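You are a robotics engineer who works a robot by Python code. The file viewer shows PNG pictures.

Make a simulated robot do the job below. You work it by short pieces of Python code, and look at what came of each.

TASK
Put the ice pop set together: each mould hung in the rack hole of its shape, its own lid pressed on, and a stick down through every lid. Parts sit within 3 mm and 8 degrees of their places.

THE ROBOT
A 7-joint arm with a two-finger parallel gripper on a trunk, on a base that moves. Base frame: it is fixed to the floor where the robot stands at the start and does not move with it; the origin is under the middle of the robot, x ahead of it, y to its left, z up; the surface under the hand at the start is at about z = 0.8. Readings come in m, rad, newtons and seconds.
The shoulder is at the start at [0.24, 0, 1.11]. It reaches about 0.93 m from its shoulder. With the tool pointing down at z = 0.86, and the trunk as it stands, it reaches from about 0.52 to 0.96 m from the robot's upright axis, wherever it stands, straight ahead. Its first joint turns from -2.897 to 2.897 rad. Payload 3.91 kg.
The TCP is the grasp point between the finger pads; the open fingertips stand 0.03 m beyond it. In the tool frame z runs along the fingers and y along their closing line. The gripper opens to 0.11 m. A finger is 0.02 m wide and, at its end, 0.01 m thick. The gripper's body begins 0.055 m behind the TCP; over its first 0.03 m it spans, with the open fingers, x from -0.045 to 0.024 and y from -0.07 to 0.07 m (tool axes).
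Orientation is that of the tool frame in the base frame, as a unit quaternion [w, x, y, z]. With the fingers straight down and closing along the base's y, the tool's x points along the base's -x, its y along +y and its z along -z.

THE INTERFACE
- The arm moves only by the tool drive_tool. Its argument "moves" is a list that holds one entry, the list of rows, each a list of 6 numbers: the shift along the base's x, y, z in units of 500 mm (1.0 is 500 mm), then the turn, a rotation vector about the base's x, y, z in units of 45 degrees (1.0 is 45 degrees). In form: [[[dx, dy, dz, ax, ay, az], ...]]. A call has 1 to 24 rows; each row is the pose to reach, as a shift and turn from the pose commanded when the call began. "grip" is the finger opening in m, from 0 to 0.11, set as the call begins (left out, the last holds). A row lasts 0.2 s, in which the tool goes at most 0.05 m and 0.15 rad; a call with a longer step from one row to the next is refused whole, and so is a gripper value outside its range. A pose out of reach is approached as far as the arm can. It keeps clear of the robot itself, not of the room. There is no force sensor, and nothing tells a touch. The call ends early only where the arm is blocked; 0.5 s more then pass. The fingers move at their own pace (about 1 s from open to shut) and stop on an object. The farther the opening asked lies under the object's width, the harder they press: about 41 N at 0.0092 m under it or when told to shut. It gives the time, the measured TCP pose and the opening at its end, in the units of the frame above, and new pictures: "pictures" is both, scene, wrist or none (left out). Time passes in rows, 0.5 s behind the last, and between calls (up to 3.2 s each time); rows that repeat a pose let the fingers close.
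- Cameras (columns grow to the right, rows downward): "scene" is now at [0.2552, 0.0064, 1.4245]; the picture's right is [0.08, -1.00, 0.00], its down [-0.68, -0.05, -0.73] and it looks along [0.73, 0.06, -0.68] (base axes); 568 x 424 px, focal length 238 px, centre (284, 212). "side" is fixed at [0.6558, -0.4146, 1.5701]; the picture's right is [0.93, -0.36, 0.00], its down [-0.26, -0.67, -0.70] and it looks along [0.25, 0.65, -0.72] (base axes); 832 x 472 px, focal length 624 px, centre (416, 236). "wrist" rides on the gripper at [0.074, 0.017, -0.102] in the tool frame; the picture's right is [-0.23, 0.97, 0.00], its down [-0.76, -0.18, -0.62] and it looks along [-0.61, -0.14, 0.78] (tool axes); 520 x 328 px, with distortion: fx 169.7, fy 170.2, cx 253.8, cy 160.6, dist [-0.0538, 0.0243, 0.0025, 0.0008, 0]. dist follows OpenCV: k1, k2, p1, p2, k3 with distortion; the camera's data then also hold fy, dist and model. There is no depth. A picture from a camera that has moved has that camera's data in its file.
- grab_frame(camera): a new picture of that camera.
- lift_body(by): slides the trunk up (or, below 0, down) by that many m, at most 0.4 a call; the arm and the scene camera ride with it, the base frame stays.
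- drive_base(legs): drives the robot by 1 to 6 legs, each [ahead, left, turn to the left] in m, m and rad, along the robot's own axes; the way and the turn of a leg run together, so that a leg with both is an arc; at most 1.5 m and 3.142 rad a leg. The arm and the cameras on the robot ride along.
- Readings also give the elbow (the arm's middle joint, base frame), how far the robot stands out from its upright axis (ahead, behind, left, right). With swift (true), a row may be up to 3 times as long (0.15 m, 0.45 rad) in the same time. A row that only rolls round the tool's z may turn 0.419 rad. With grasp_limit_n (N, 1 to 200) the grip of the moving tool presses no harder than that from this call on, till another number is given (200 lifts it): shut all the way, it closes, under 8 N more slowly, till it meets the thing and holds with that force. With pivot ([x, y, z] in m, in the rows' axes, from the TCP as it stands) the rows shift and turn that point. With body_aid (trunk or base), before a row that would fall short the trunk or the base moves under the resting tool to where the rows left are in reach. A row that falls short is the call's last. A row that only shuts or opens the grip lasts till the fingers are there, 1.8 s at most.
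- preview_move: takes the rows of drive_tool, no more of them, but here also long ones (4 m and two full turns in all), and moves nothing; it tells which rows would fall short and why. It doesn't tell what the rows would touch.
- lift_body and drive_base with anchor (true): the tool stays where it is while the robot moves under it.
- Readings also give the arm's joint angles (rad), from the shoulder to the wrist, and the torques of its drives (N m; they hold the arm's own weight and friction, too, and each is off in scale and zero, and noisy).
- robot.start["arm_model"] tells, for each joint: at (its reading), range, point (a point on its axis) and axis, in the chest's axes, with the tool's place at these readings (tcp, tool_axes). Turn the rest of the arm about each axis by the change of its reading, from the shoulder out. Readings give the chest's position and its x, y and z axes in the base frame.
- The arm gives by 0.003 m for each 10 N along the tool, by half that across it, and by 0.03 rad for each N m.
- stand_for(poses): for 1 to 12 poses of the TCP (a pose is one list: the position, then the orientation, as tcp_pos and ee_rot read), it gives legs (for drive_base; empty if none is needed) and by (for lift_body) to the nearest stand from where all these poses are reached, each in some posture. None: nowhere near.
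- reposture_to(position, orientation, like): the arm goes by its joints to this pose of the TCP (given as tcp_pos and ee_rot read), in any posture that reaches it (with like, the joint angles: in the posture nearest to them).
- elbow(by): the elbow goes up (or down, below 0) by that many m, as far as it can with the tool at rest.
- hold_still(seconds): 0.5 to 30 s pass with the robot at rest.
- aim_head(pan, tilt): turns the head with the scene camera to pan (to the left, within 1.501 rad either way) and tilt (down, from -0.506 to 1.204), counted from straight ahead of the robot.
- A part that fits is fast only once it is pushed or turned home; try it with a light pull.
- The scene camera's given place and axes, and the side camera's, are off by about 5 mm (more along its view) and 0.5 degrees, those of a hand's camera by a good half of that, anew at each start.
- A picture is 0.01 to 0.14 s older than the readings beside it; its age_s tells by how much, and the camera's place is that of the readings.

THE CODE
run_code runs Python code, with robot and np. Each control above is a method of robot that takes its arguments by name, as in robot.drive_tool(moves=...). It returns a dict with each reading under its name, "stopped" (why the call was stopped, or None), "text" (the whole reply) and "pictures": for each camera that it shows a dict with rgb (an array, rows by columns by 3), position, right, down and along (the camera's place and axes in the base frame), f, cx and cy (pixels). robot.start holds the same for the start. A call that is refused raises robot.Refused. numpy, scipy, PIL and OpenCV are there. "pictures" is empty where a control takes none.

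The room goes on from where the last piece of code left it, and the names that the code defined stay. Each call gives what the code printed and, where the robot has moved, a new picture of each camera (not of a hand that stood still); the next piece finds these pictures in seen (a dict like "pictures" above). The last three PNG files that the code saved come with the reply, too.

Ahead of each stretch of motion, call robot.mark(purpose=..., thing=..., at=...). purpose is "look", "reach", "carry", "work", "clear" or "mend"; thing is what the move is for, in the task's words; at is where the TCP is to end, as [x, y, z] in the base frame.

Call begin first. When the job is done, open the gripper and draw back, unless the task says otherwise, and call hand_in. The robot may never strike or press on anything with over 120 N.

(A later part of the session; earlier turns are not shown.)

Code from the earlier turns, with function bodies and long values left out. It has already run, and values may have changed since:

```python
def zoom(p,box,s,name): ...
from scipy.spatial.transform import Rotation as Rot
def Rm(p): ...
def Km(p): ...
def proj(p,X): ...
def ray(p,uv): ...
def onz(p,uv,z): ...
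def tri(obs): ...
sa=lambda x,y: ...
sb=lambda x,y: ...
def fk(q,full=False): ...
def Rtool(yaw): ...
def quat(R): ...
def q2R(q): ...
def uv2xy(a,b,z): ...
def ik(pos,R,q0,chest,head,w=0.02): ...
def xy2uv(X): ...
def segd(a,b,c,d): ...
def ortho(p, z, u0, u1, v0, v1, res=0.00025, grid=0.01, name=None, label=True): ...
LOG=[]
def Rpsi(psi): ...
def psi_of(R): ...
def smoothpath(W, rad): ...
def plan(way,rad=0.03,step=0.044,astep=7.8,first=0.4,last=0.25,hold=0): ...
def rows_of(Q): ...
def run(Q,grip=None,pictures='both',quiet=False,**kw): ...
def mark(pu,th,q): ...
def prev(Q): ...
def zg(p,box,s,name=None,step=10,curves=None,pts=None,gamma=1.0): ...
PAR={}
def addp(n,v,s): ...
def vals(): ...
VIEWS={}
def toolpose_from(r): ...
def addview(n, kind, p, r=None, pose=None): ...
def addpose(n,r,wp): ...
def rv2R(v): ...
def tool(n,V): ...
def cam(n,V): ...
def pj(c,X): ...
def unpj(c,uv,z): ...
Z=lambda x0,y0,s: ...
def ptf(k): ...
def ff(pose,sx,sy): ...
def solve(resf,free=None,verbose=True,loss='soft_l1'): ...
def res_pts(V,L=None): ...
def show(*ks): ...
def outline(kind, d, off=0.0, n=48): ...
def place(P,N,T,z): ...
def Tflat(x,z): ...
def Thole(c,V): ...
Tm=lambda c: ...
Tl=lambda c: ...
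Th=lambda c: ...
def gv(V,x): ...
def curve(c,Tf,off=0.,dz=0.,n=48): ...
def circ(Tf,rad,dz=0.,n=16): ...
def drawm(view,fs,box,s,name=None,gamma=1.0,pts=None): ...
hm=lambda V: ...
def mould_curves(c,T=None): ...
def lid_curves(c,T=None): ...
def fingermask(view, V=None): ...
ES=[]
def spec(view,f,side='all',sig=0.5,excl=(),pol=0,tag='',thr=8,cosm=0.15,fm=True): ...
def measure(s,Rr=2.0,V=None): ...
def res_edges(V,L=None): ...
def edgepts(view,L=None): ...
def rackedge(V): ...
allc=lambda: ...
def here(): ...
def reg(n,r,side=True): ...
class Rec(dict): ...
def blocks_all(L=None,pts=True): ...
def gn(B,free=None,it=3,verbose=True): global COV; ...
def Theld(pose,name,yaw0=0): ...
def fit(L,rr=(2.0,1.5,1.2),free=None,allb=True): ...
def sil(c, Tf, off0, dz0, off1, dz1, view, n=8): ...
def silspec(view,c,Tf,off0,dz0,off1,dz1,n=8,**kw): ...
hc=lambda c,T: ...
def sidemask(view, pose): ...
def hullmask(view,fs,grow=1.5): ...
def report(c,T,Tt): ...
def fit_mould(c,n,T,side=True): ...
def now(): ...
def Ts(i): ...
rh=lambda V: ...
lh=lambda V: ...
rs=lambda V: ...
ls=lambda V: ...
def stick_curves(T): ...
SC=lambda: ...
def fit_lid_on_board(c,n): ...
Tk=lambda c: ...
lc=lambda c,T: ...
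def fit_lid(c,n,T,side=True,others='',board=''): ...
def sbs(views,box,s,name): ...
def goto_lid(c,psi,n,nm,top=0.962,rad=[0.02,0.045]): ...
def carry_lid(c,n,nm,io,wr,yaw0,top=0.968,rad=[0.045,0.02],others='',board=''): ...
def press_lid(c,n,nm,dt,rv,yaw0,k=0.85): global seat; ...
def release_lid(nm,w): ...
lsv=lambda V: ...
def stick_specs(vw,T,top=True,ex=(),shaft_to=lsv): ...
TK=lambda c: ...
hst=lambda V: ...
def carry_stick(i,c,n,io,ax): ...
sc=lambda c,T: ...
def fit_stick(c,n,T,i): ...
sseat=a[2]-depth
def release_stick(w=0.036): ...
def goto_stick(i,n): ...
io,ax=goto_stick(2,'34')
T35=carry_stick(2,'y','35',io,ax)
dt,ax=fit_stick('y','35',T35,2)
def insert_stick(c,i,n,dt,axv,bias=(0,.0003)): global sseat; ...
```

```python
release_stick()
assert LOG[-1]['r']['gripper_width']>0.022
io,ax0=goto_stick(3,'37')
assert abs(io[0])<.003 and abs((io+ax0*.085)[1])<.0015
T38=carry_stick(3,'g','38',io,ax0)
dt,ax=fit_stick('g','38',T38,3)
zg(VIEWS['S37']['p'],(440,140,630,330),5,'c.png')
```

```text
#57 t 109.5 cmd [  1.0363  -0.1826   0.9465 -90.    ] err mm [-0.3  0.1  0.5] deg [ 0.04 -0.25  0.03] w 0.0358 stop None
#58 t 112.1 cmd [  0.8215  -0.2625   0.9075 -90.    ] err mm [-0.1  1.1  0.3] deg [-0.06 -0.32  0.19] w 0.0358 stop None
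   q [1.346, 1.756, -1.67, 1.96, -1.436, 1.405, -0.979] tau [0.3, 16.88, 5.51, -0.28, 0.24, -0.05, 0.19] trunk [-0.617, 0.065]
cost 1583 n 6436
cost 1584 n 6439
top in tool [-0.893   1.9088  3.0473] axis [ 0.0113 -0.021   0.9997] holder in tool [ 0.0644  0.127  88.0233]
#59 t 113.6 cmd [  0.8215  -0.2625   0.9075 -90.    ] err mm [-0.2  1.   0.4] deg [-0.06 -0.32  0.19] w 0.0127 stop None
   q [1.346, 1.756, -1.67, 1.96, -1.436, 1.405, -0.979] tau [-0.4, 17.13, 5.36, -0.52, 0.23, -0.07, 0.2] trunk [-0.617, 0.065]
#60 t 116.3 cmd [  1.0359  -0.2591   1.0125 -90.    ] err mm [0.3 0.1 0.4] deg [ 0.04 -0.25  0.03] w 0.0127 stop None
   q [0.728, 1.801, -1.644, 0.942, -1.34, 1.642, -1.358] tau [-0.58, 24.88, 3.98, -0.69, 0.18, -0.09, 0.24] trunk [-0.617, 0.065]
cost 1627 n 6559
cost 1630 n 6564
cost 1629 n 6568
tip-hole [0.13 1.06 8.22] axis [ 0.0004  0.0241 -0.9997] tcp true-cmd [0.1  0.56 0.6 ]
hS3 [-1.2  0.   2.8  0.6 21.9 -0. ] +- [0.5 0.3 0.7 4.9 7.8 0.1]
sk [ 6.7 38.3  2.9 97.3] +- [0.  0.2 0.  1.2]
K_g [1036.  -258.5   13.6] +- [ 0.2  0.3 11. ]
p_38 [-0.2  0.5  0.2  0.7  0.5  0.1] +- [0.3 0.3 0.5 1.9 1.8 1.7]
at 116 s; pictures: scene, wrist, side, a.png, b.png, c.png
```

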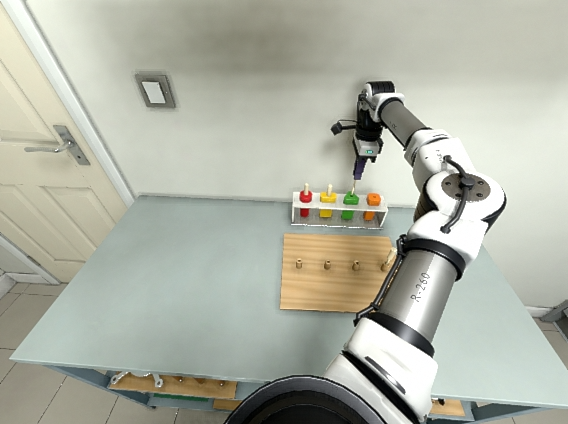

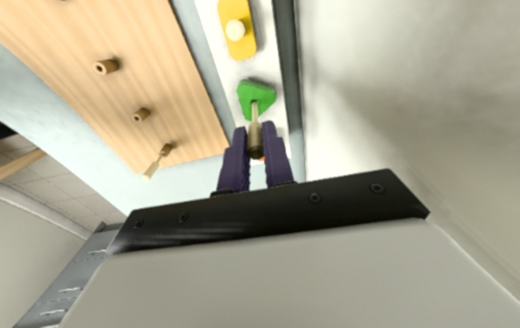

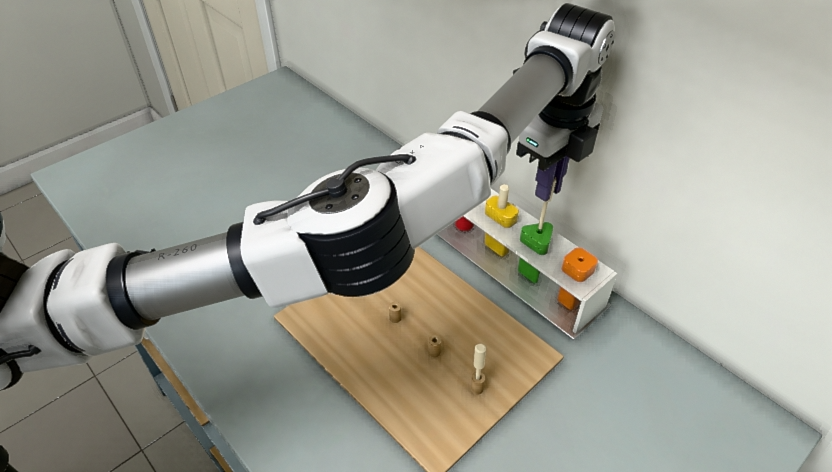

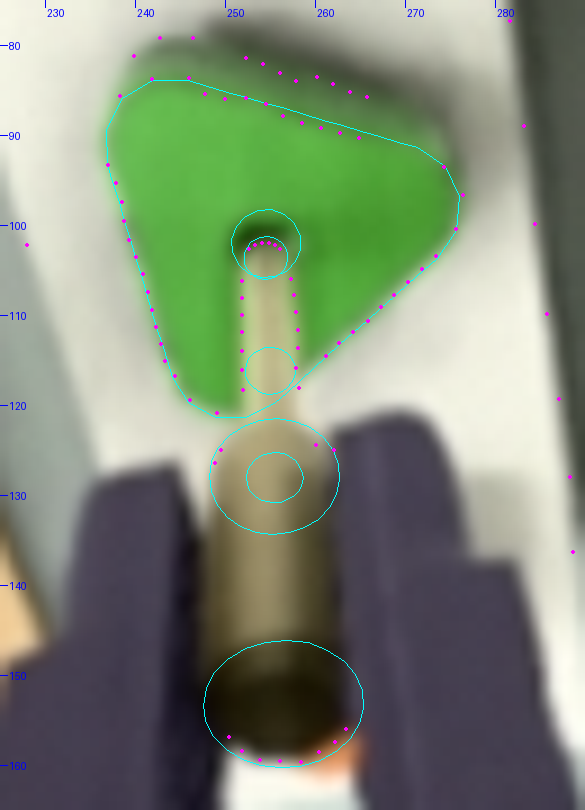

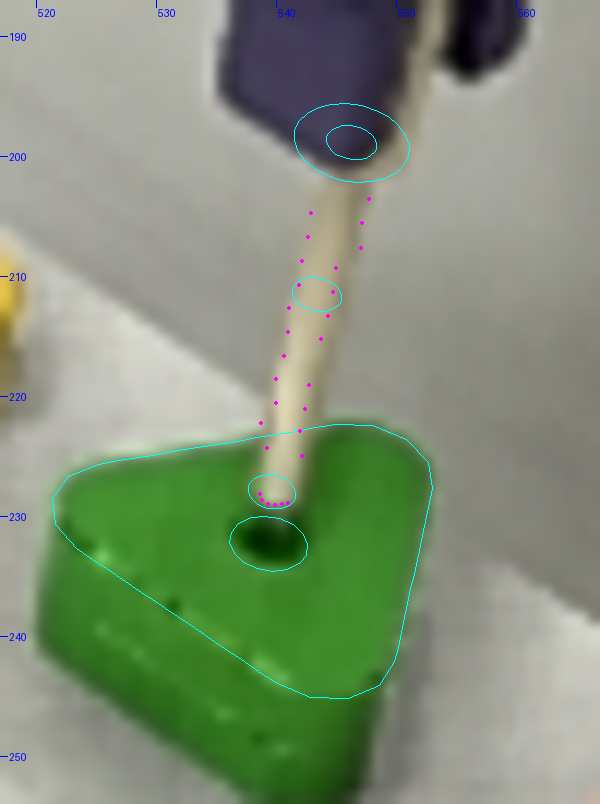

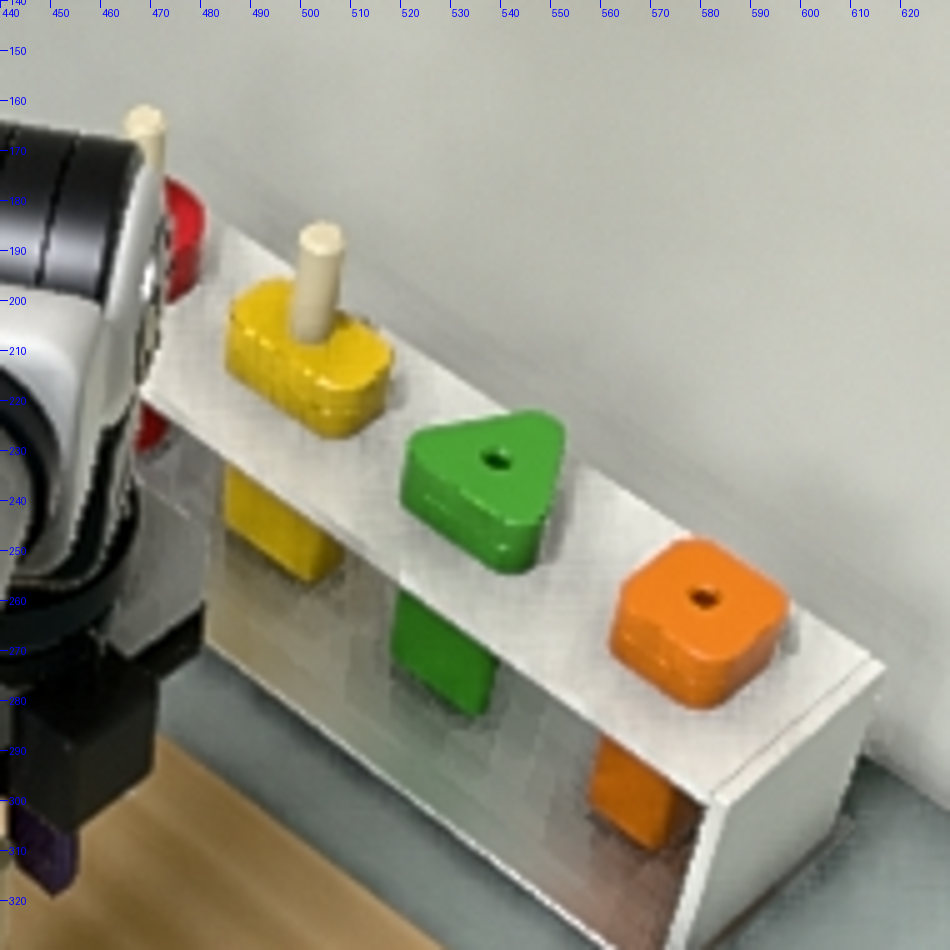

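```python
insert_stick('g',3,'39',dt,(0,.018),bias=(0,.0004))
```

```text
#61 t 118.6 cmd [  1.0358  -0.2587   0.9431 -90.    ] err mm [-0.2 -0.6  4.3] deg [-0.12 -0.22  0.03] w 0.0127 stop None
   q [0.75, 1.717, -1.686, 1.007, -1.388, 1.548, -1.326] tau [-1.06, 20.15, 2.89, 0.28, 0.54, -0.09, 0.23] trunk [-0.617, 0.065]
seat 0.9460503489357129
at 119 s; pictures: scene, wrist, side, a.png, b.png
```

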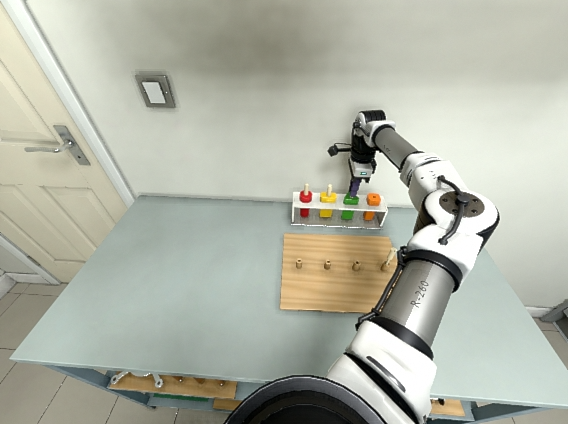

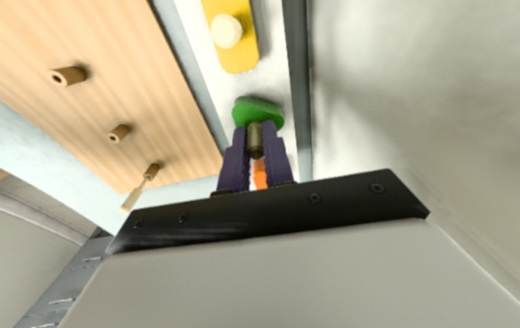

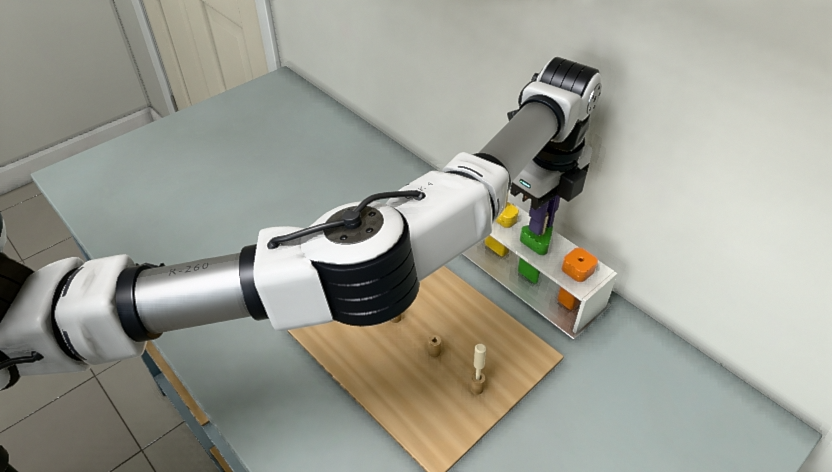

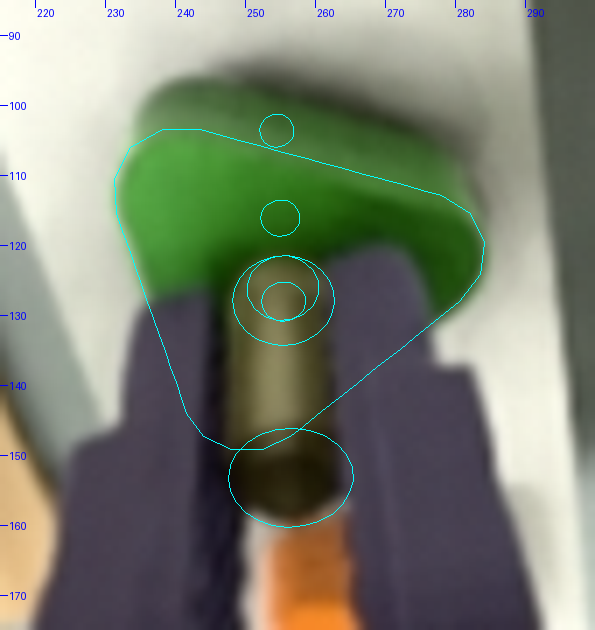

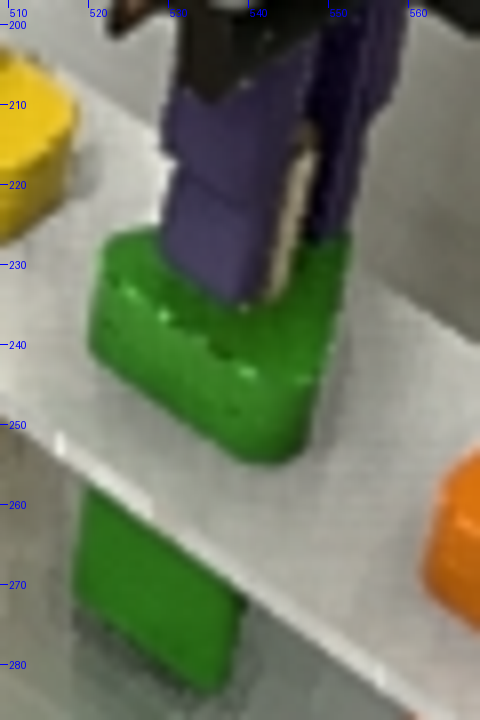

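```python
release_stick()
assert LOG[-1]['r']['gripper_width']>0.022
io,ax0=goto_stick(4,'40')
assert abs(io[0])<.003 and abs((io+ax0*.085)[1])<.0015
T41=carry_stick(4,'o','41',io,ax0)
dt,ax=fit_stick('o','41',T41,4)
zg(VIEWS['S40']['p'],(440,140,630,330),5,'c.png')
```

```text
#62 t 119.4 cmd [  1.0358  -0.2587   0.9461 -90.    ] err mm [0.9 0.6 1.7] deg [-0.22  0.12  0.1 ] w 0.0359 stop None
#63 t 121.9 cmd [  0.8237  -0.3422   0.9075 -90.    ] err mm [-0.9  2.1  0.7] deg [-0.22  0.12  0.1 ] w 0.0359 stop None
   q [1.422, 1.744, -1.684, 1.824, -1.433, 1.422, -1.19] tau [-0.45, 18.19, 5.54, -0.11, 0.17, -0.09, 0.23] trunk [-0.617, 0.065]
cost 1634 n 6606
cost 1635 n 6608
top in tool [-1.0754 -0.7873  3.5441] axis [-0.0148  0.0214  0.9997] holder in tool [-2.33    1.0303 88.5154]
#64 t 123.2 cmd [  0.8237  -0.3422   0.9075 -90.    ] err mm [-0.9  0.8  1.9] deg [-0.06 -0.32  0.1 ] w 0.0127 stop None
   q [1.426, 1.744, -1.682, 1.829, -1.435, 1.417, -1.189] tau [-0.8, 18.56, 5.51, -0.29, 0.28, -0.06, 0.21] trunk [-0.617, 0.065]
#65 t 125.8 cmd [  1.0369  -0.3319   1.0125 -90.    ] err mm [0.3 0.4 0.9] deg [-0.06 -0.32  0.1 ] w 0.0127 stop None
   q [0.731, 1.784, -1.665, 0.754, -1.358, 1.656, -1.55] tau [0.1, 27.07, 3.54, -0.56, 0.23, -0.12, 0.24] trunk [-0.617, 0.065]
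cost 1682 n 6727
cost 1681 n 6726
cost 1677 n 6725
tip-hole [0.66 0.67 6.84] axis [ 0.0076 -0.0143 -0.9999] tcp true-cmd [0.1  0.96 0.42]
hS4 [ -1.    0.    3.8  -2.8 -14.4  -0. ] +- [0.5 0.3 0.6 5.  7.3 0.1]
sk [ 6.7 38.3  2.9 97.6] +- [0.  0.2 0.  1.1]
K_o [1037.1 -334.    -5.7] +- [ 0.3  0.3 16.7]
p_41 [-0.2  0.6 -0.5  0.5  0.   0.1] +- [0.3 0.3 0.5 1.9 1.8 1.8]
at 126 s; pictures: scene, wrist, side, a.png, b.png, c.png
```

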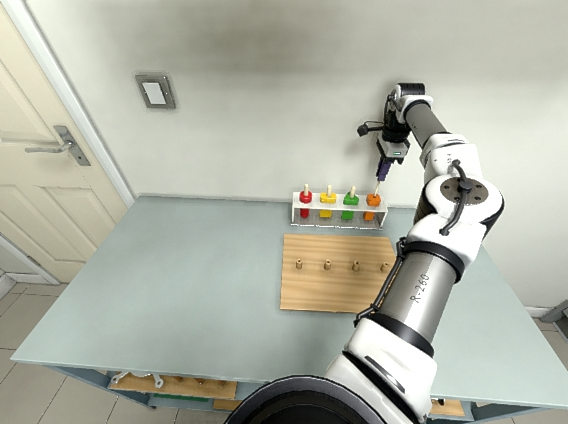

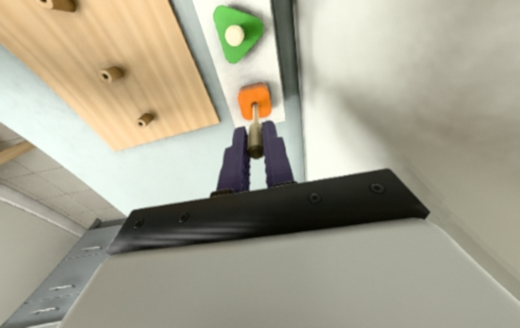

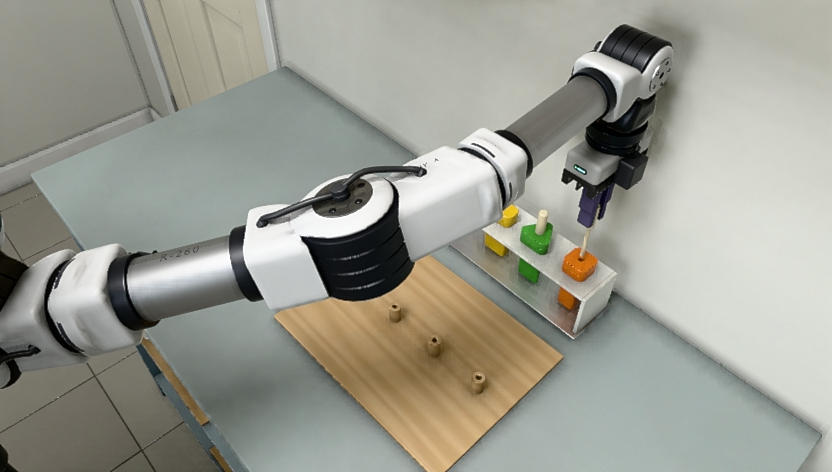

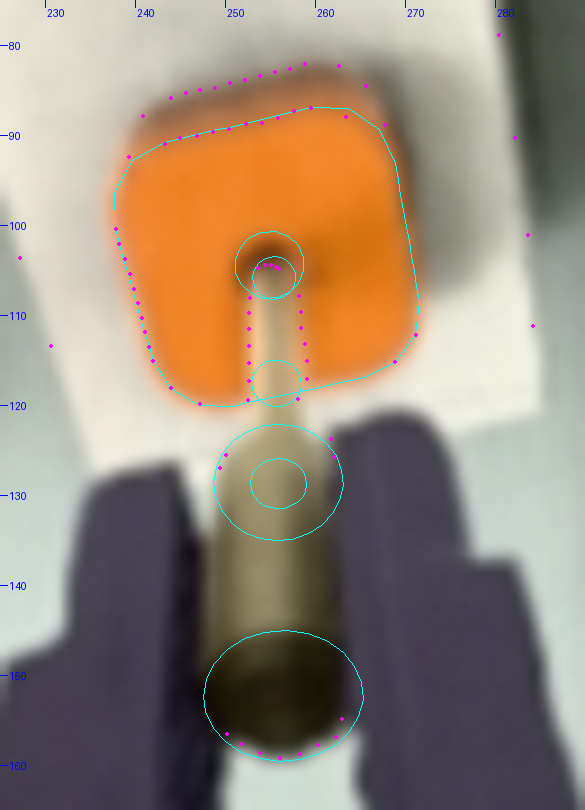

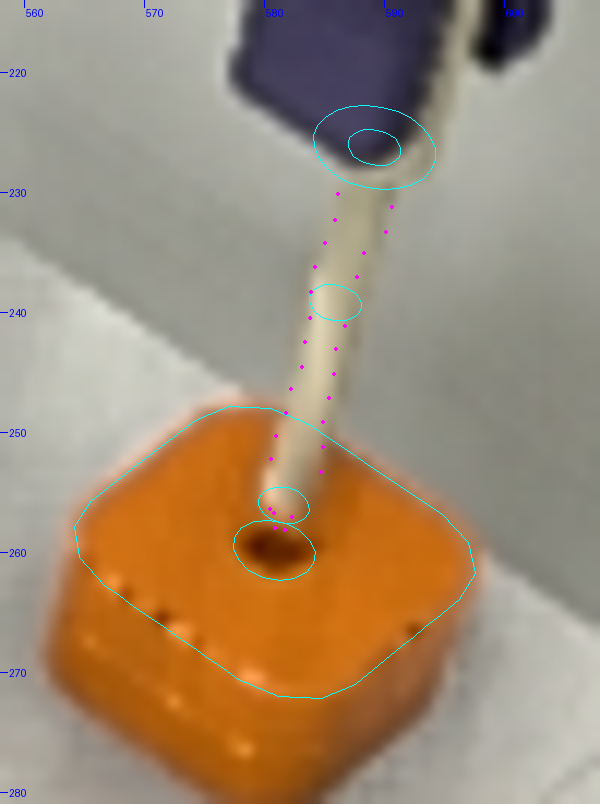

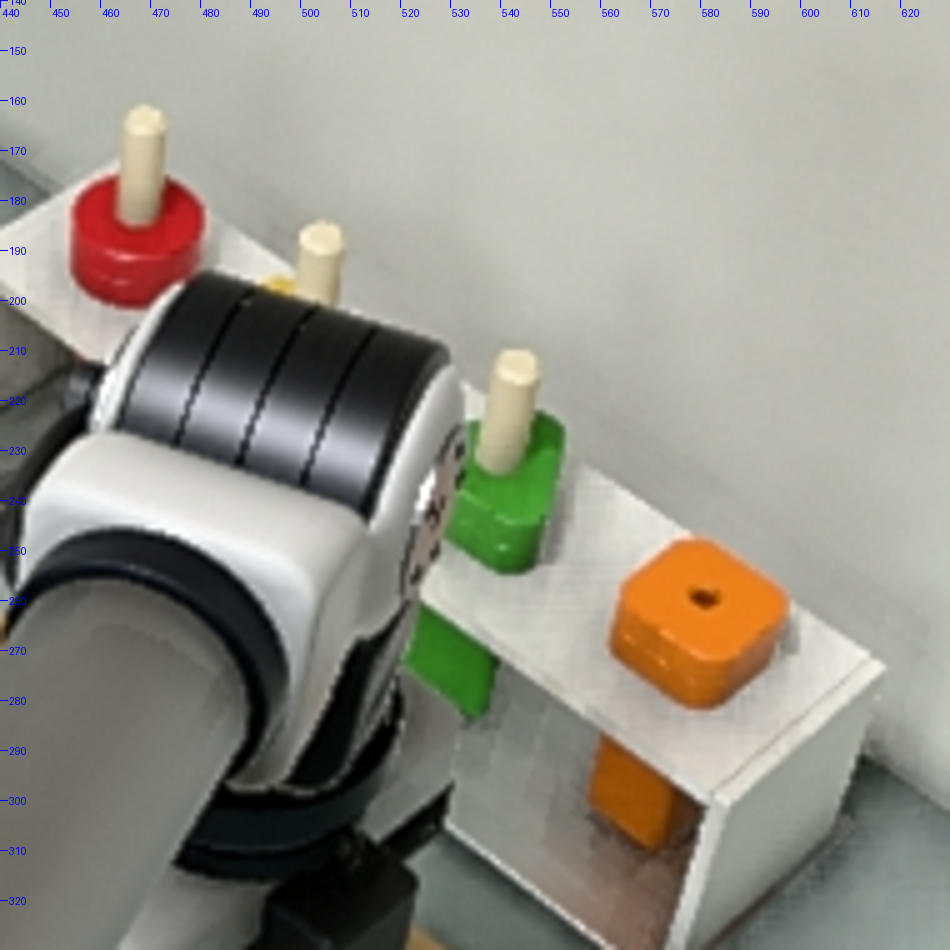

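```python
insert_stick('o',4,'42',dt,(.005,-.014),bias=(0.0001,.0003))
```

```text
#66 t 128.3 cmd [  1.0366  -0.3331   0.9442 -90.    ] err mm [-0.1  0.5  3.7] deg [-0.15 -0.38  0.1 ] w 0.0127 stop None
   q [0.766, 1.702, -1.696, 0.831, -1.393, 1.56, -1.517] tau [-0.3, 22.65, 2.53, -0.43, 0.27, 0.03, 0.12] trunk [-0.617, 0.065]
seat 0.9471550087331156
at 128 s; pictures: scene, wrist, side, a.png, b.png
```

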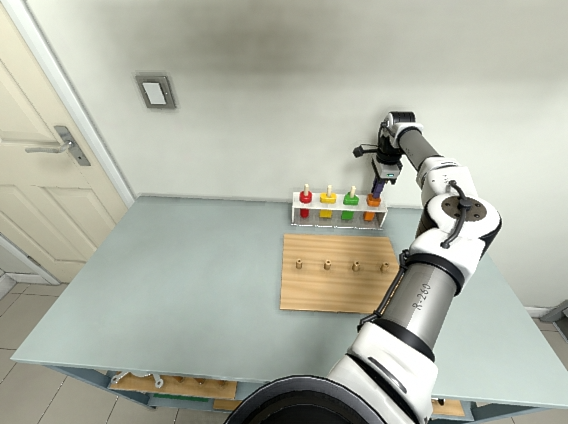

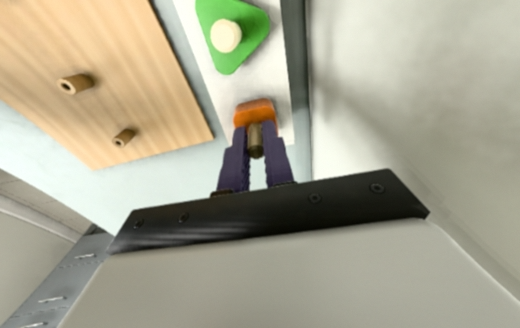

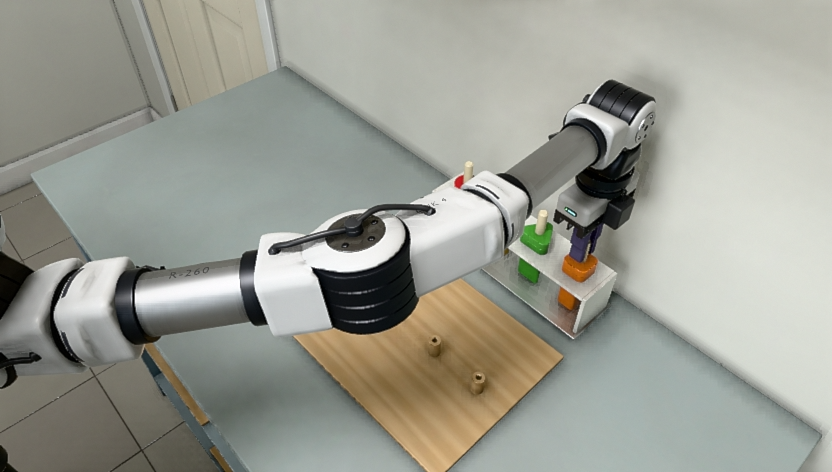

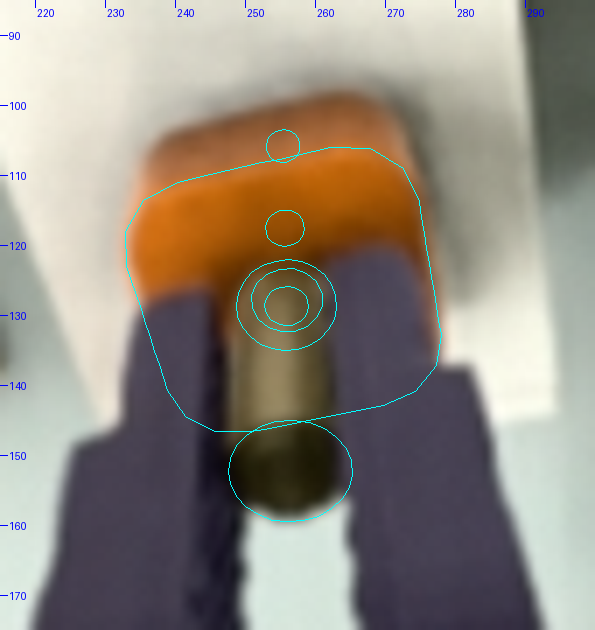

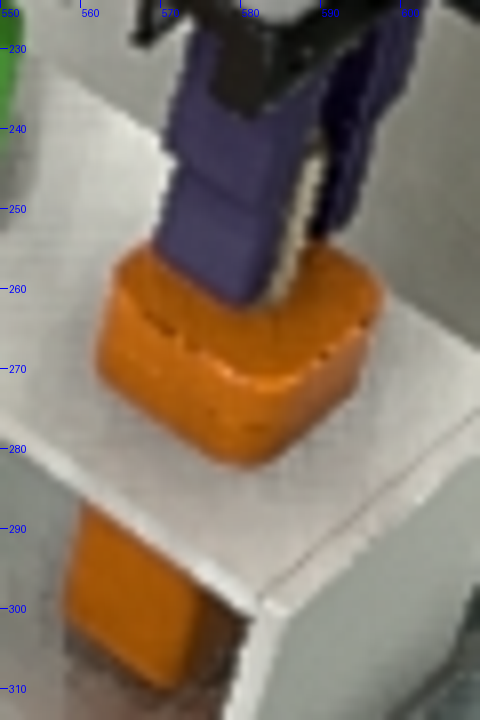

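```python
release_stick(0.06)
assert LOG[-1]['r']['gripper_width']>0.03
a=here(); g=np.array([0.75,-0.24,1.02,-90])
mark("clear","stick",g)
r=run(plan([np.r_[a[:2],1.01,a[3]],g],rad=0.02,step=0.044,first=0.3,last=0.3)); reg('43',r)
V=vals(); n0=len(ES)
for c in 'rygo':
    addp('F_'+c,V['K_'+c],[.003,.003,.1]); addp('Fz_'+c,V['zK'],.003); addp('FS_'+c,[0,0,0],[.004,.05,.05])
TF=lambda c:(lambda V:Tflat(V['F_'+c],V['Fz_'+c][0]))
def TS(c):
    def f(V):
        t,_=TF(c)(V); d=V['FS_'+c]; R=rv2R([d[1],d[2],0]); return t+R[:,2]*(lh(V)+.0008+d[0]),R
    return f
for c in 'rygo':
    sm=hullmask('S43',[circ(TS(c),rh,0,24),circ(TS(c),rh,lh,24)],1.5)
    spec('S43',curve(c,TF(c),'o_lid'),'far',excl=[sm]); spec('S43',curve(c,TF(c),0,lambda V,c=c:V['Fz_'+c][0]-V['zr'][0]-.001),'near',cosm=.3,sig=.7)
    spec('S43',circ(TS(c),rh,0,24),'far',sig=.6,thr=5); silspec('S43','',TS(c),rh,.002,rh,lambda V:lh(V)-.002,sig=.8,thr=5)
fit(ES[n0:],rr=(1.6,1.2),free=[k for k in PAR if k[:2] in('F_','Fz','FS')],allb=False); V=vals()
for c in 'rygo':
    h,Rh=Thole(c,V); t,R=TF(c)(V); d=V['FS_'+c]
    print(c,'off hole mm',((t-h)[:2]*1000).round(1),'lid top over rack',round((t-h)[2]*1000,1),'yaw',round(np.degrees(Rot.from_matrix(R@Rh.T).as_rotvec()[2]),1),'stick raise mm',round(d[0]*1000,1),'lean',np.degrees(d[1:]).round(1))
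zg(VIEWS['S43']['p'],(420,145,635,345),6,'a.png'); zg(VIEWS['C43']['p'],(270,170,420,320),7,'b.png')
```

```text
#67 t 129.3 cmd [  1.0366  -0.3331   0.9472 -90.    ] err mm [-0.   0.1  0.8] deg [-0.16  0.03  0.03] w 0.06 stop None
#68 t 131.9 cmd [  0.75  -0.24   1.02 -90.  ] err mm [-0.8  0.6  0. ] deg [-0.09 -0.06  0.03] w 0.06 stop None
   q [1.518, 1.871, -1.37, 2.149, -1.216, 1.566, -0.911] tau [-1.14, 13.96, 4.58, -2.02, 0.3, 0.01, 0.16] trunk [-0.617, 0.065]
cost 33 n 249
cost 32 n 250
r off hole mm [-0.2 -0.2] lid top over rack 21.8 yaw 0.1 stick raise mm 0.3 lean [ 0.2 -0.1]
y off hole mm [-0.6 -0.2] lid top over rack 22.0 yaw 0.4 stick raise mm 0.4 lean [-0.5 -0.5]
g off hole mm [-0.9 -0.4] lid top over rack 22.4 yaw 0.8 stick raise mm 0.3 lean [0.4 0. ]
o off hole mm [-0.1 -0.9] lid top over rack 22.2 yaw -0.2 stick raise mm -0.3 lean [-0.6 -0.6]
at 132 s; pictures: scene, wrist, side, a.png, b.png
```

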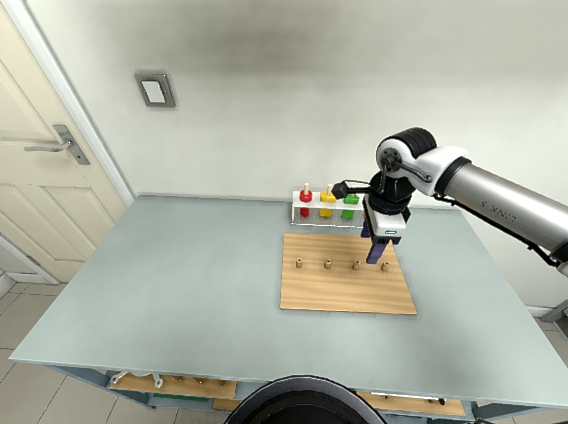

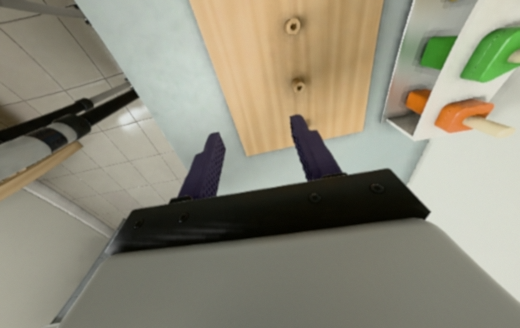

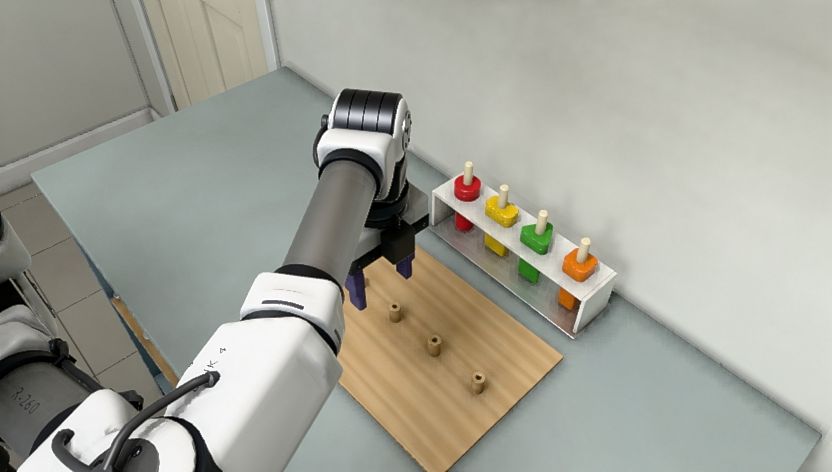

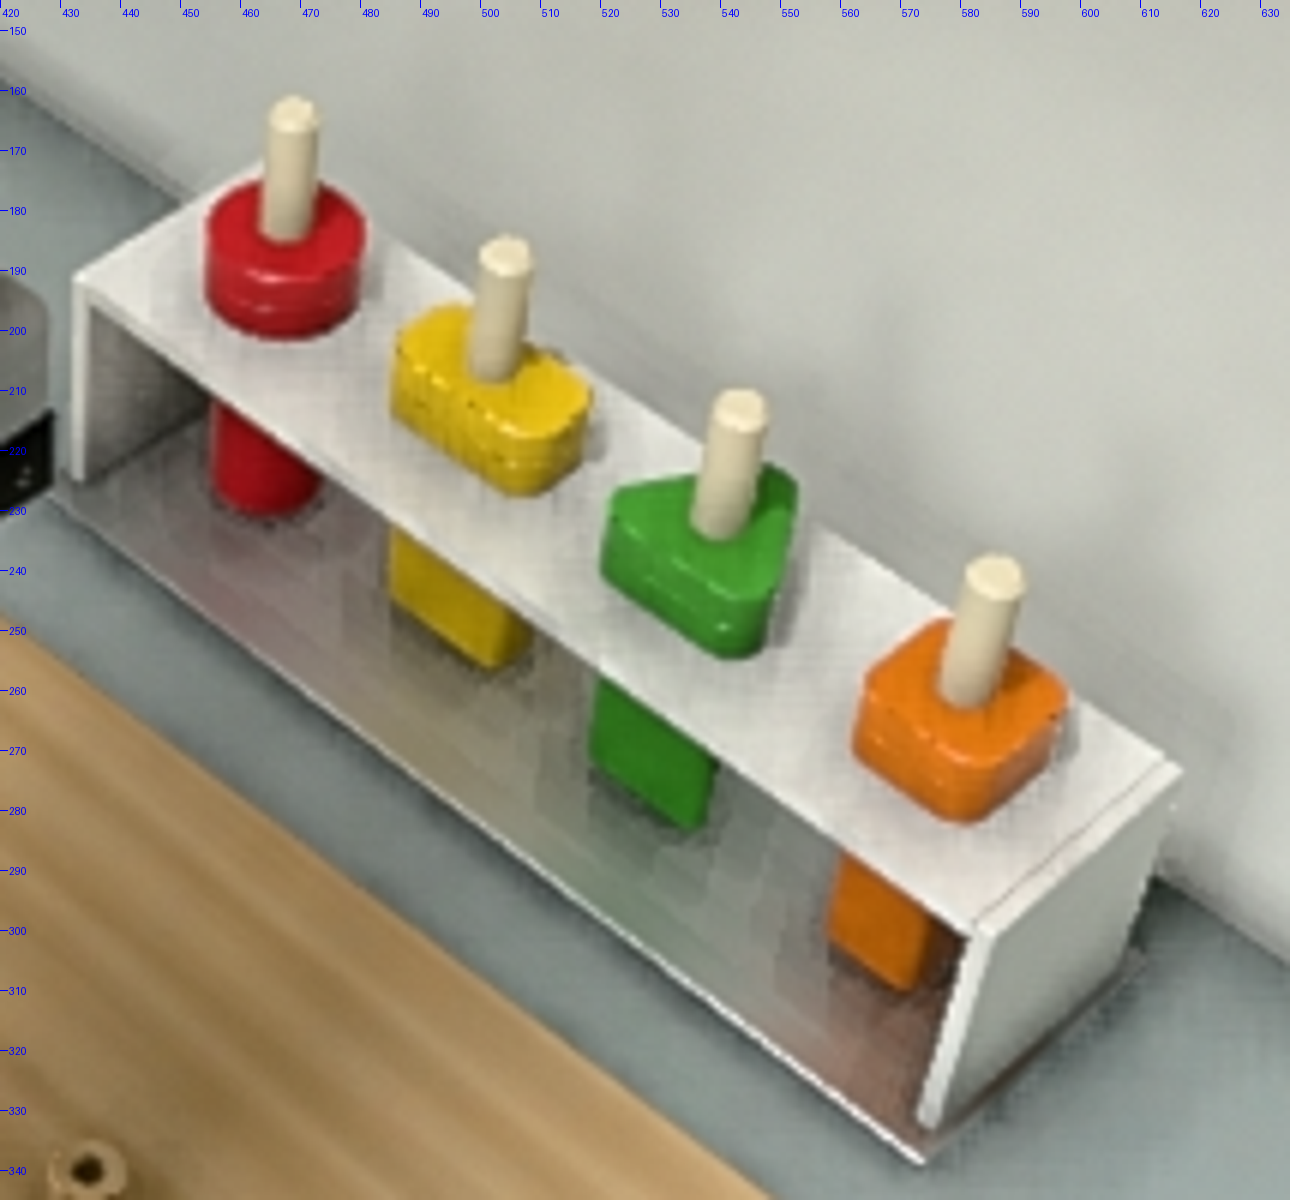

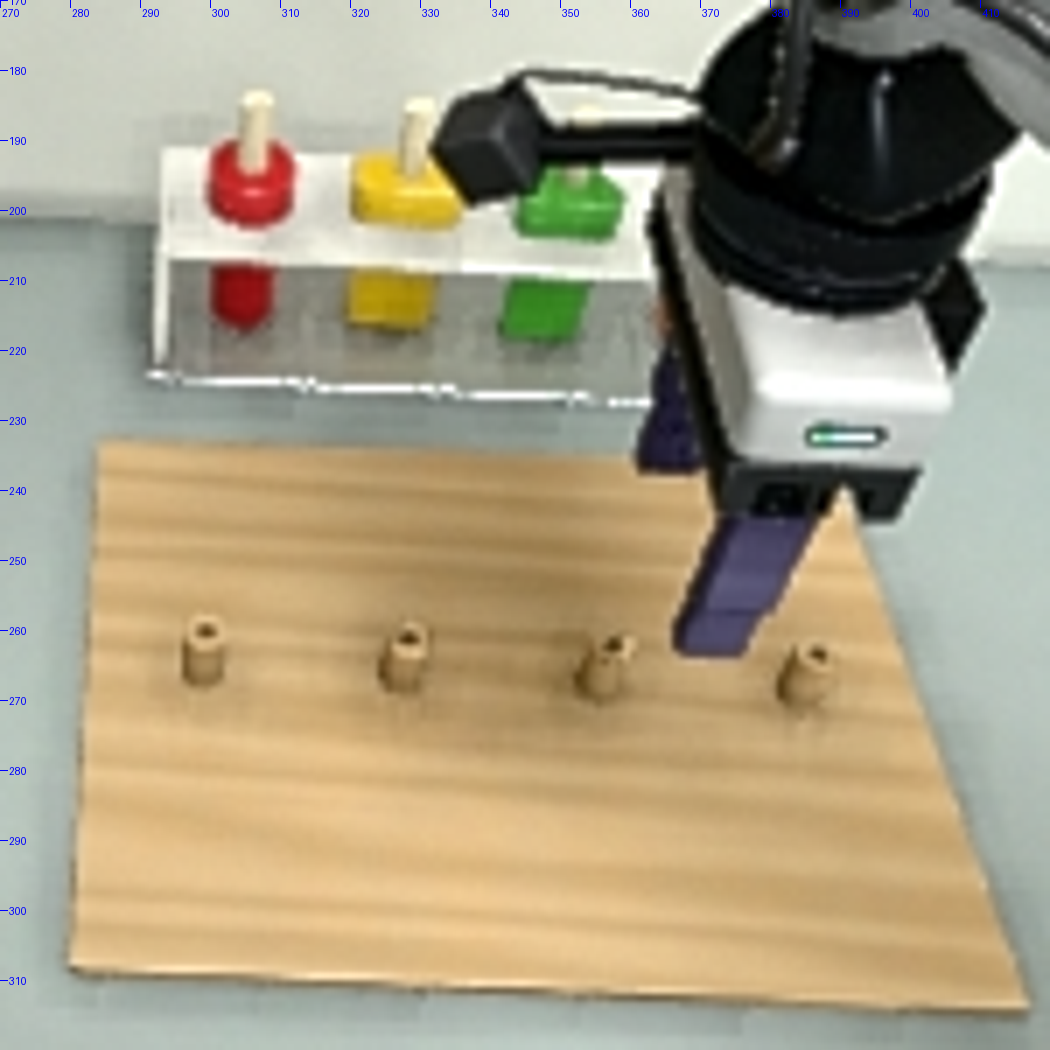

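Request:
hand_in()

```text
Handed in.
```

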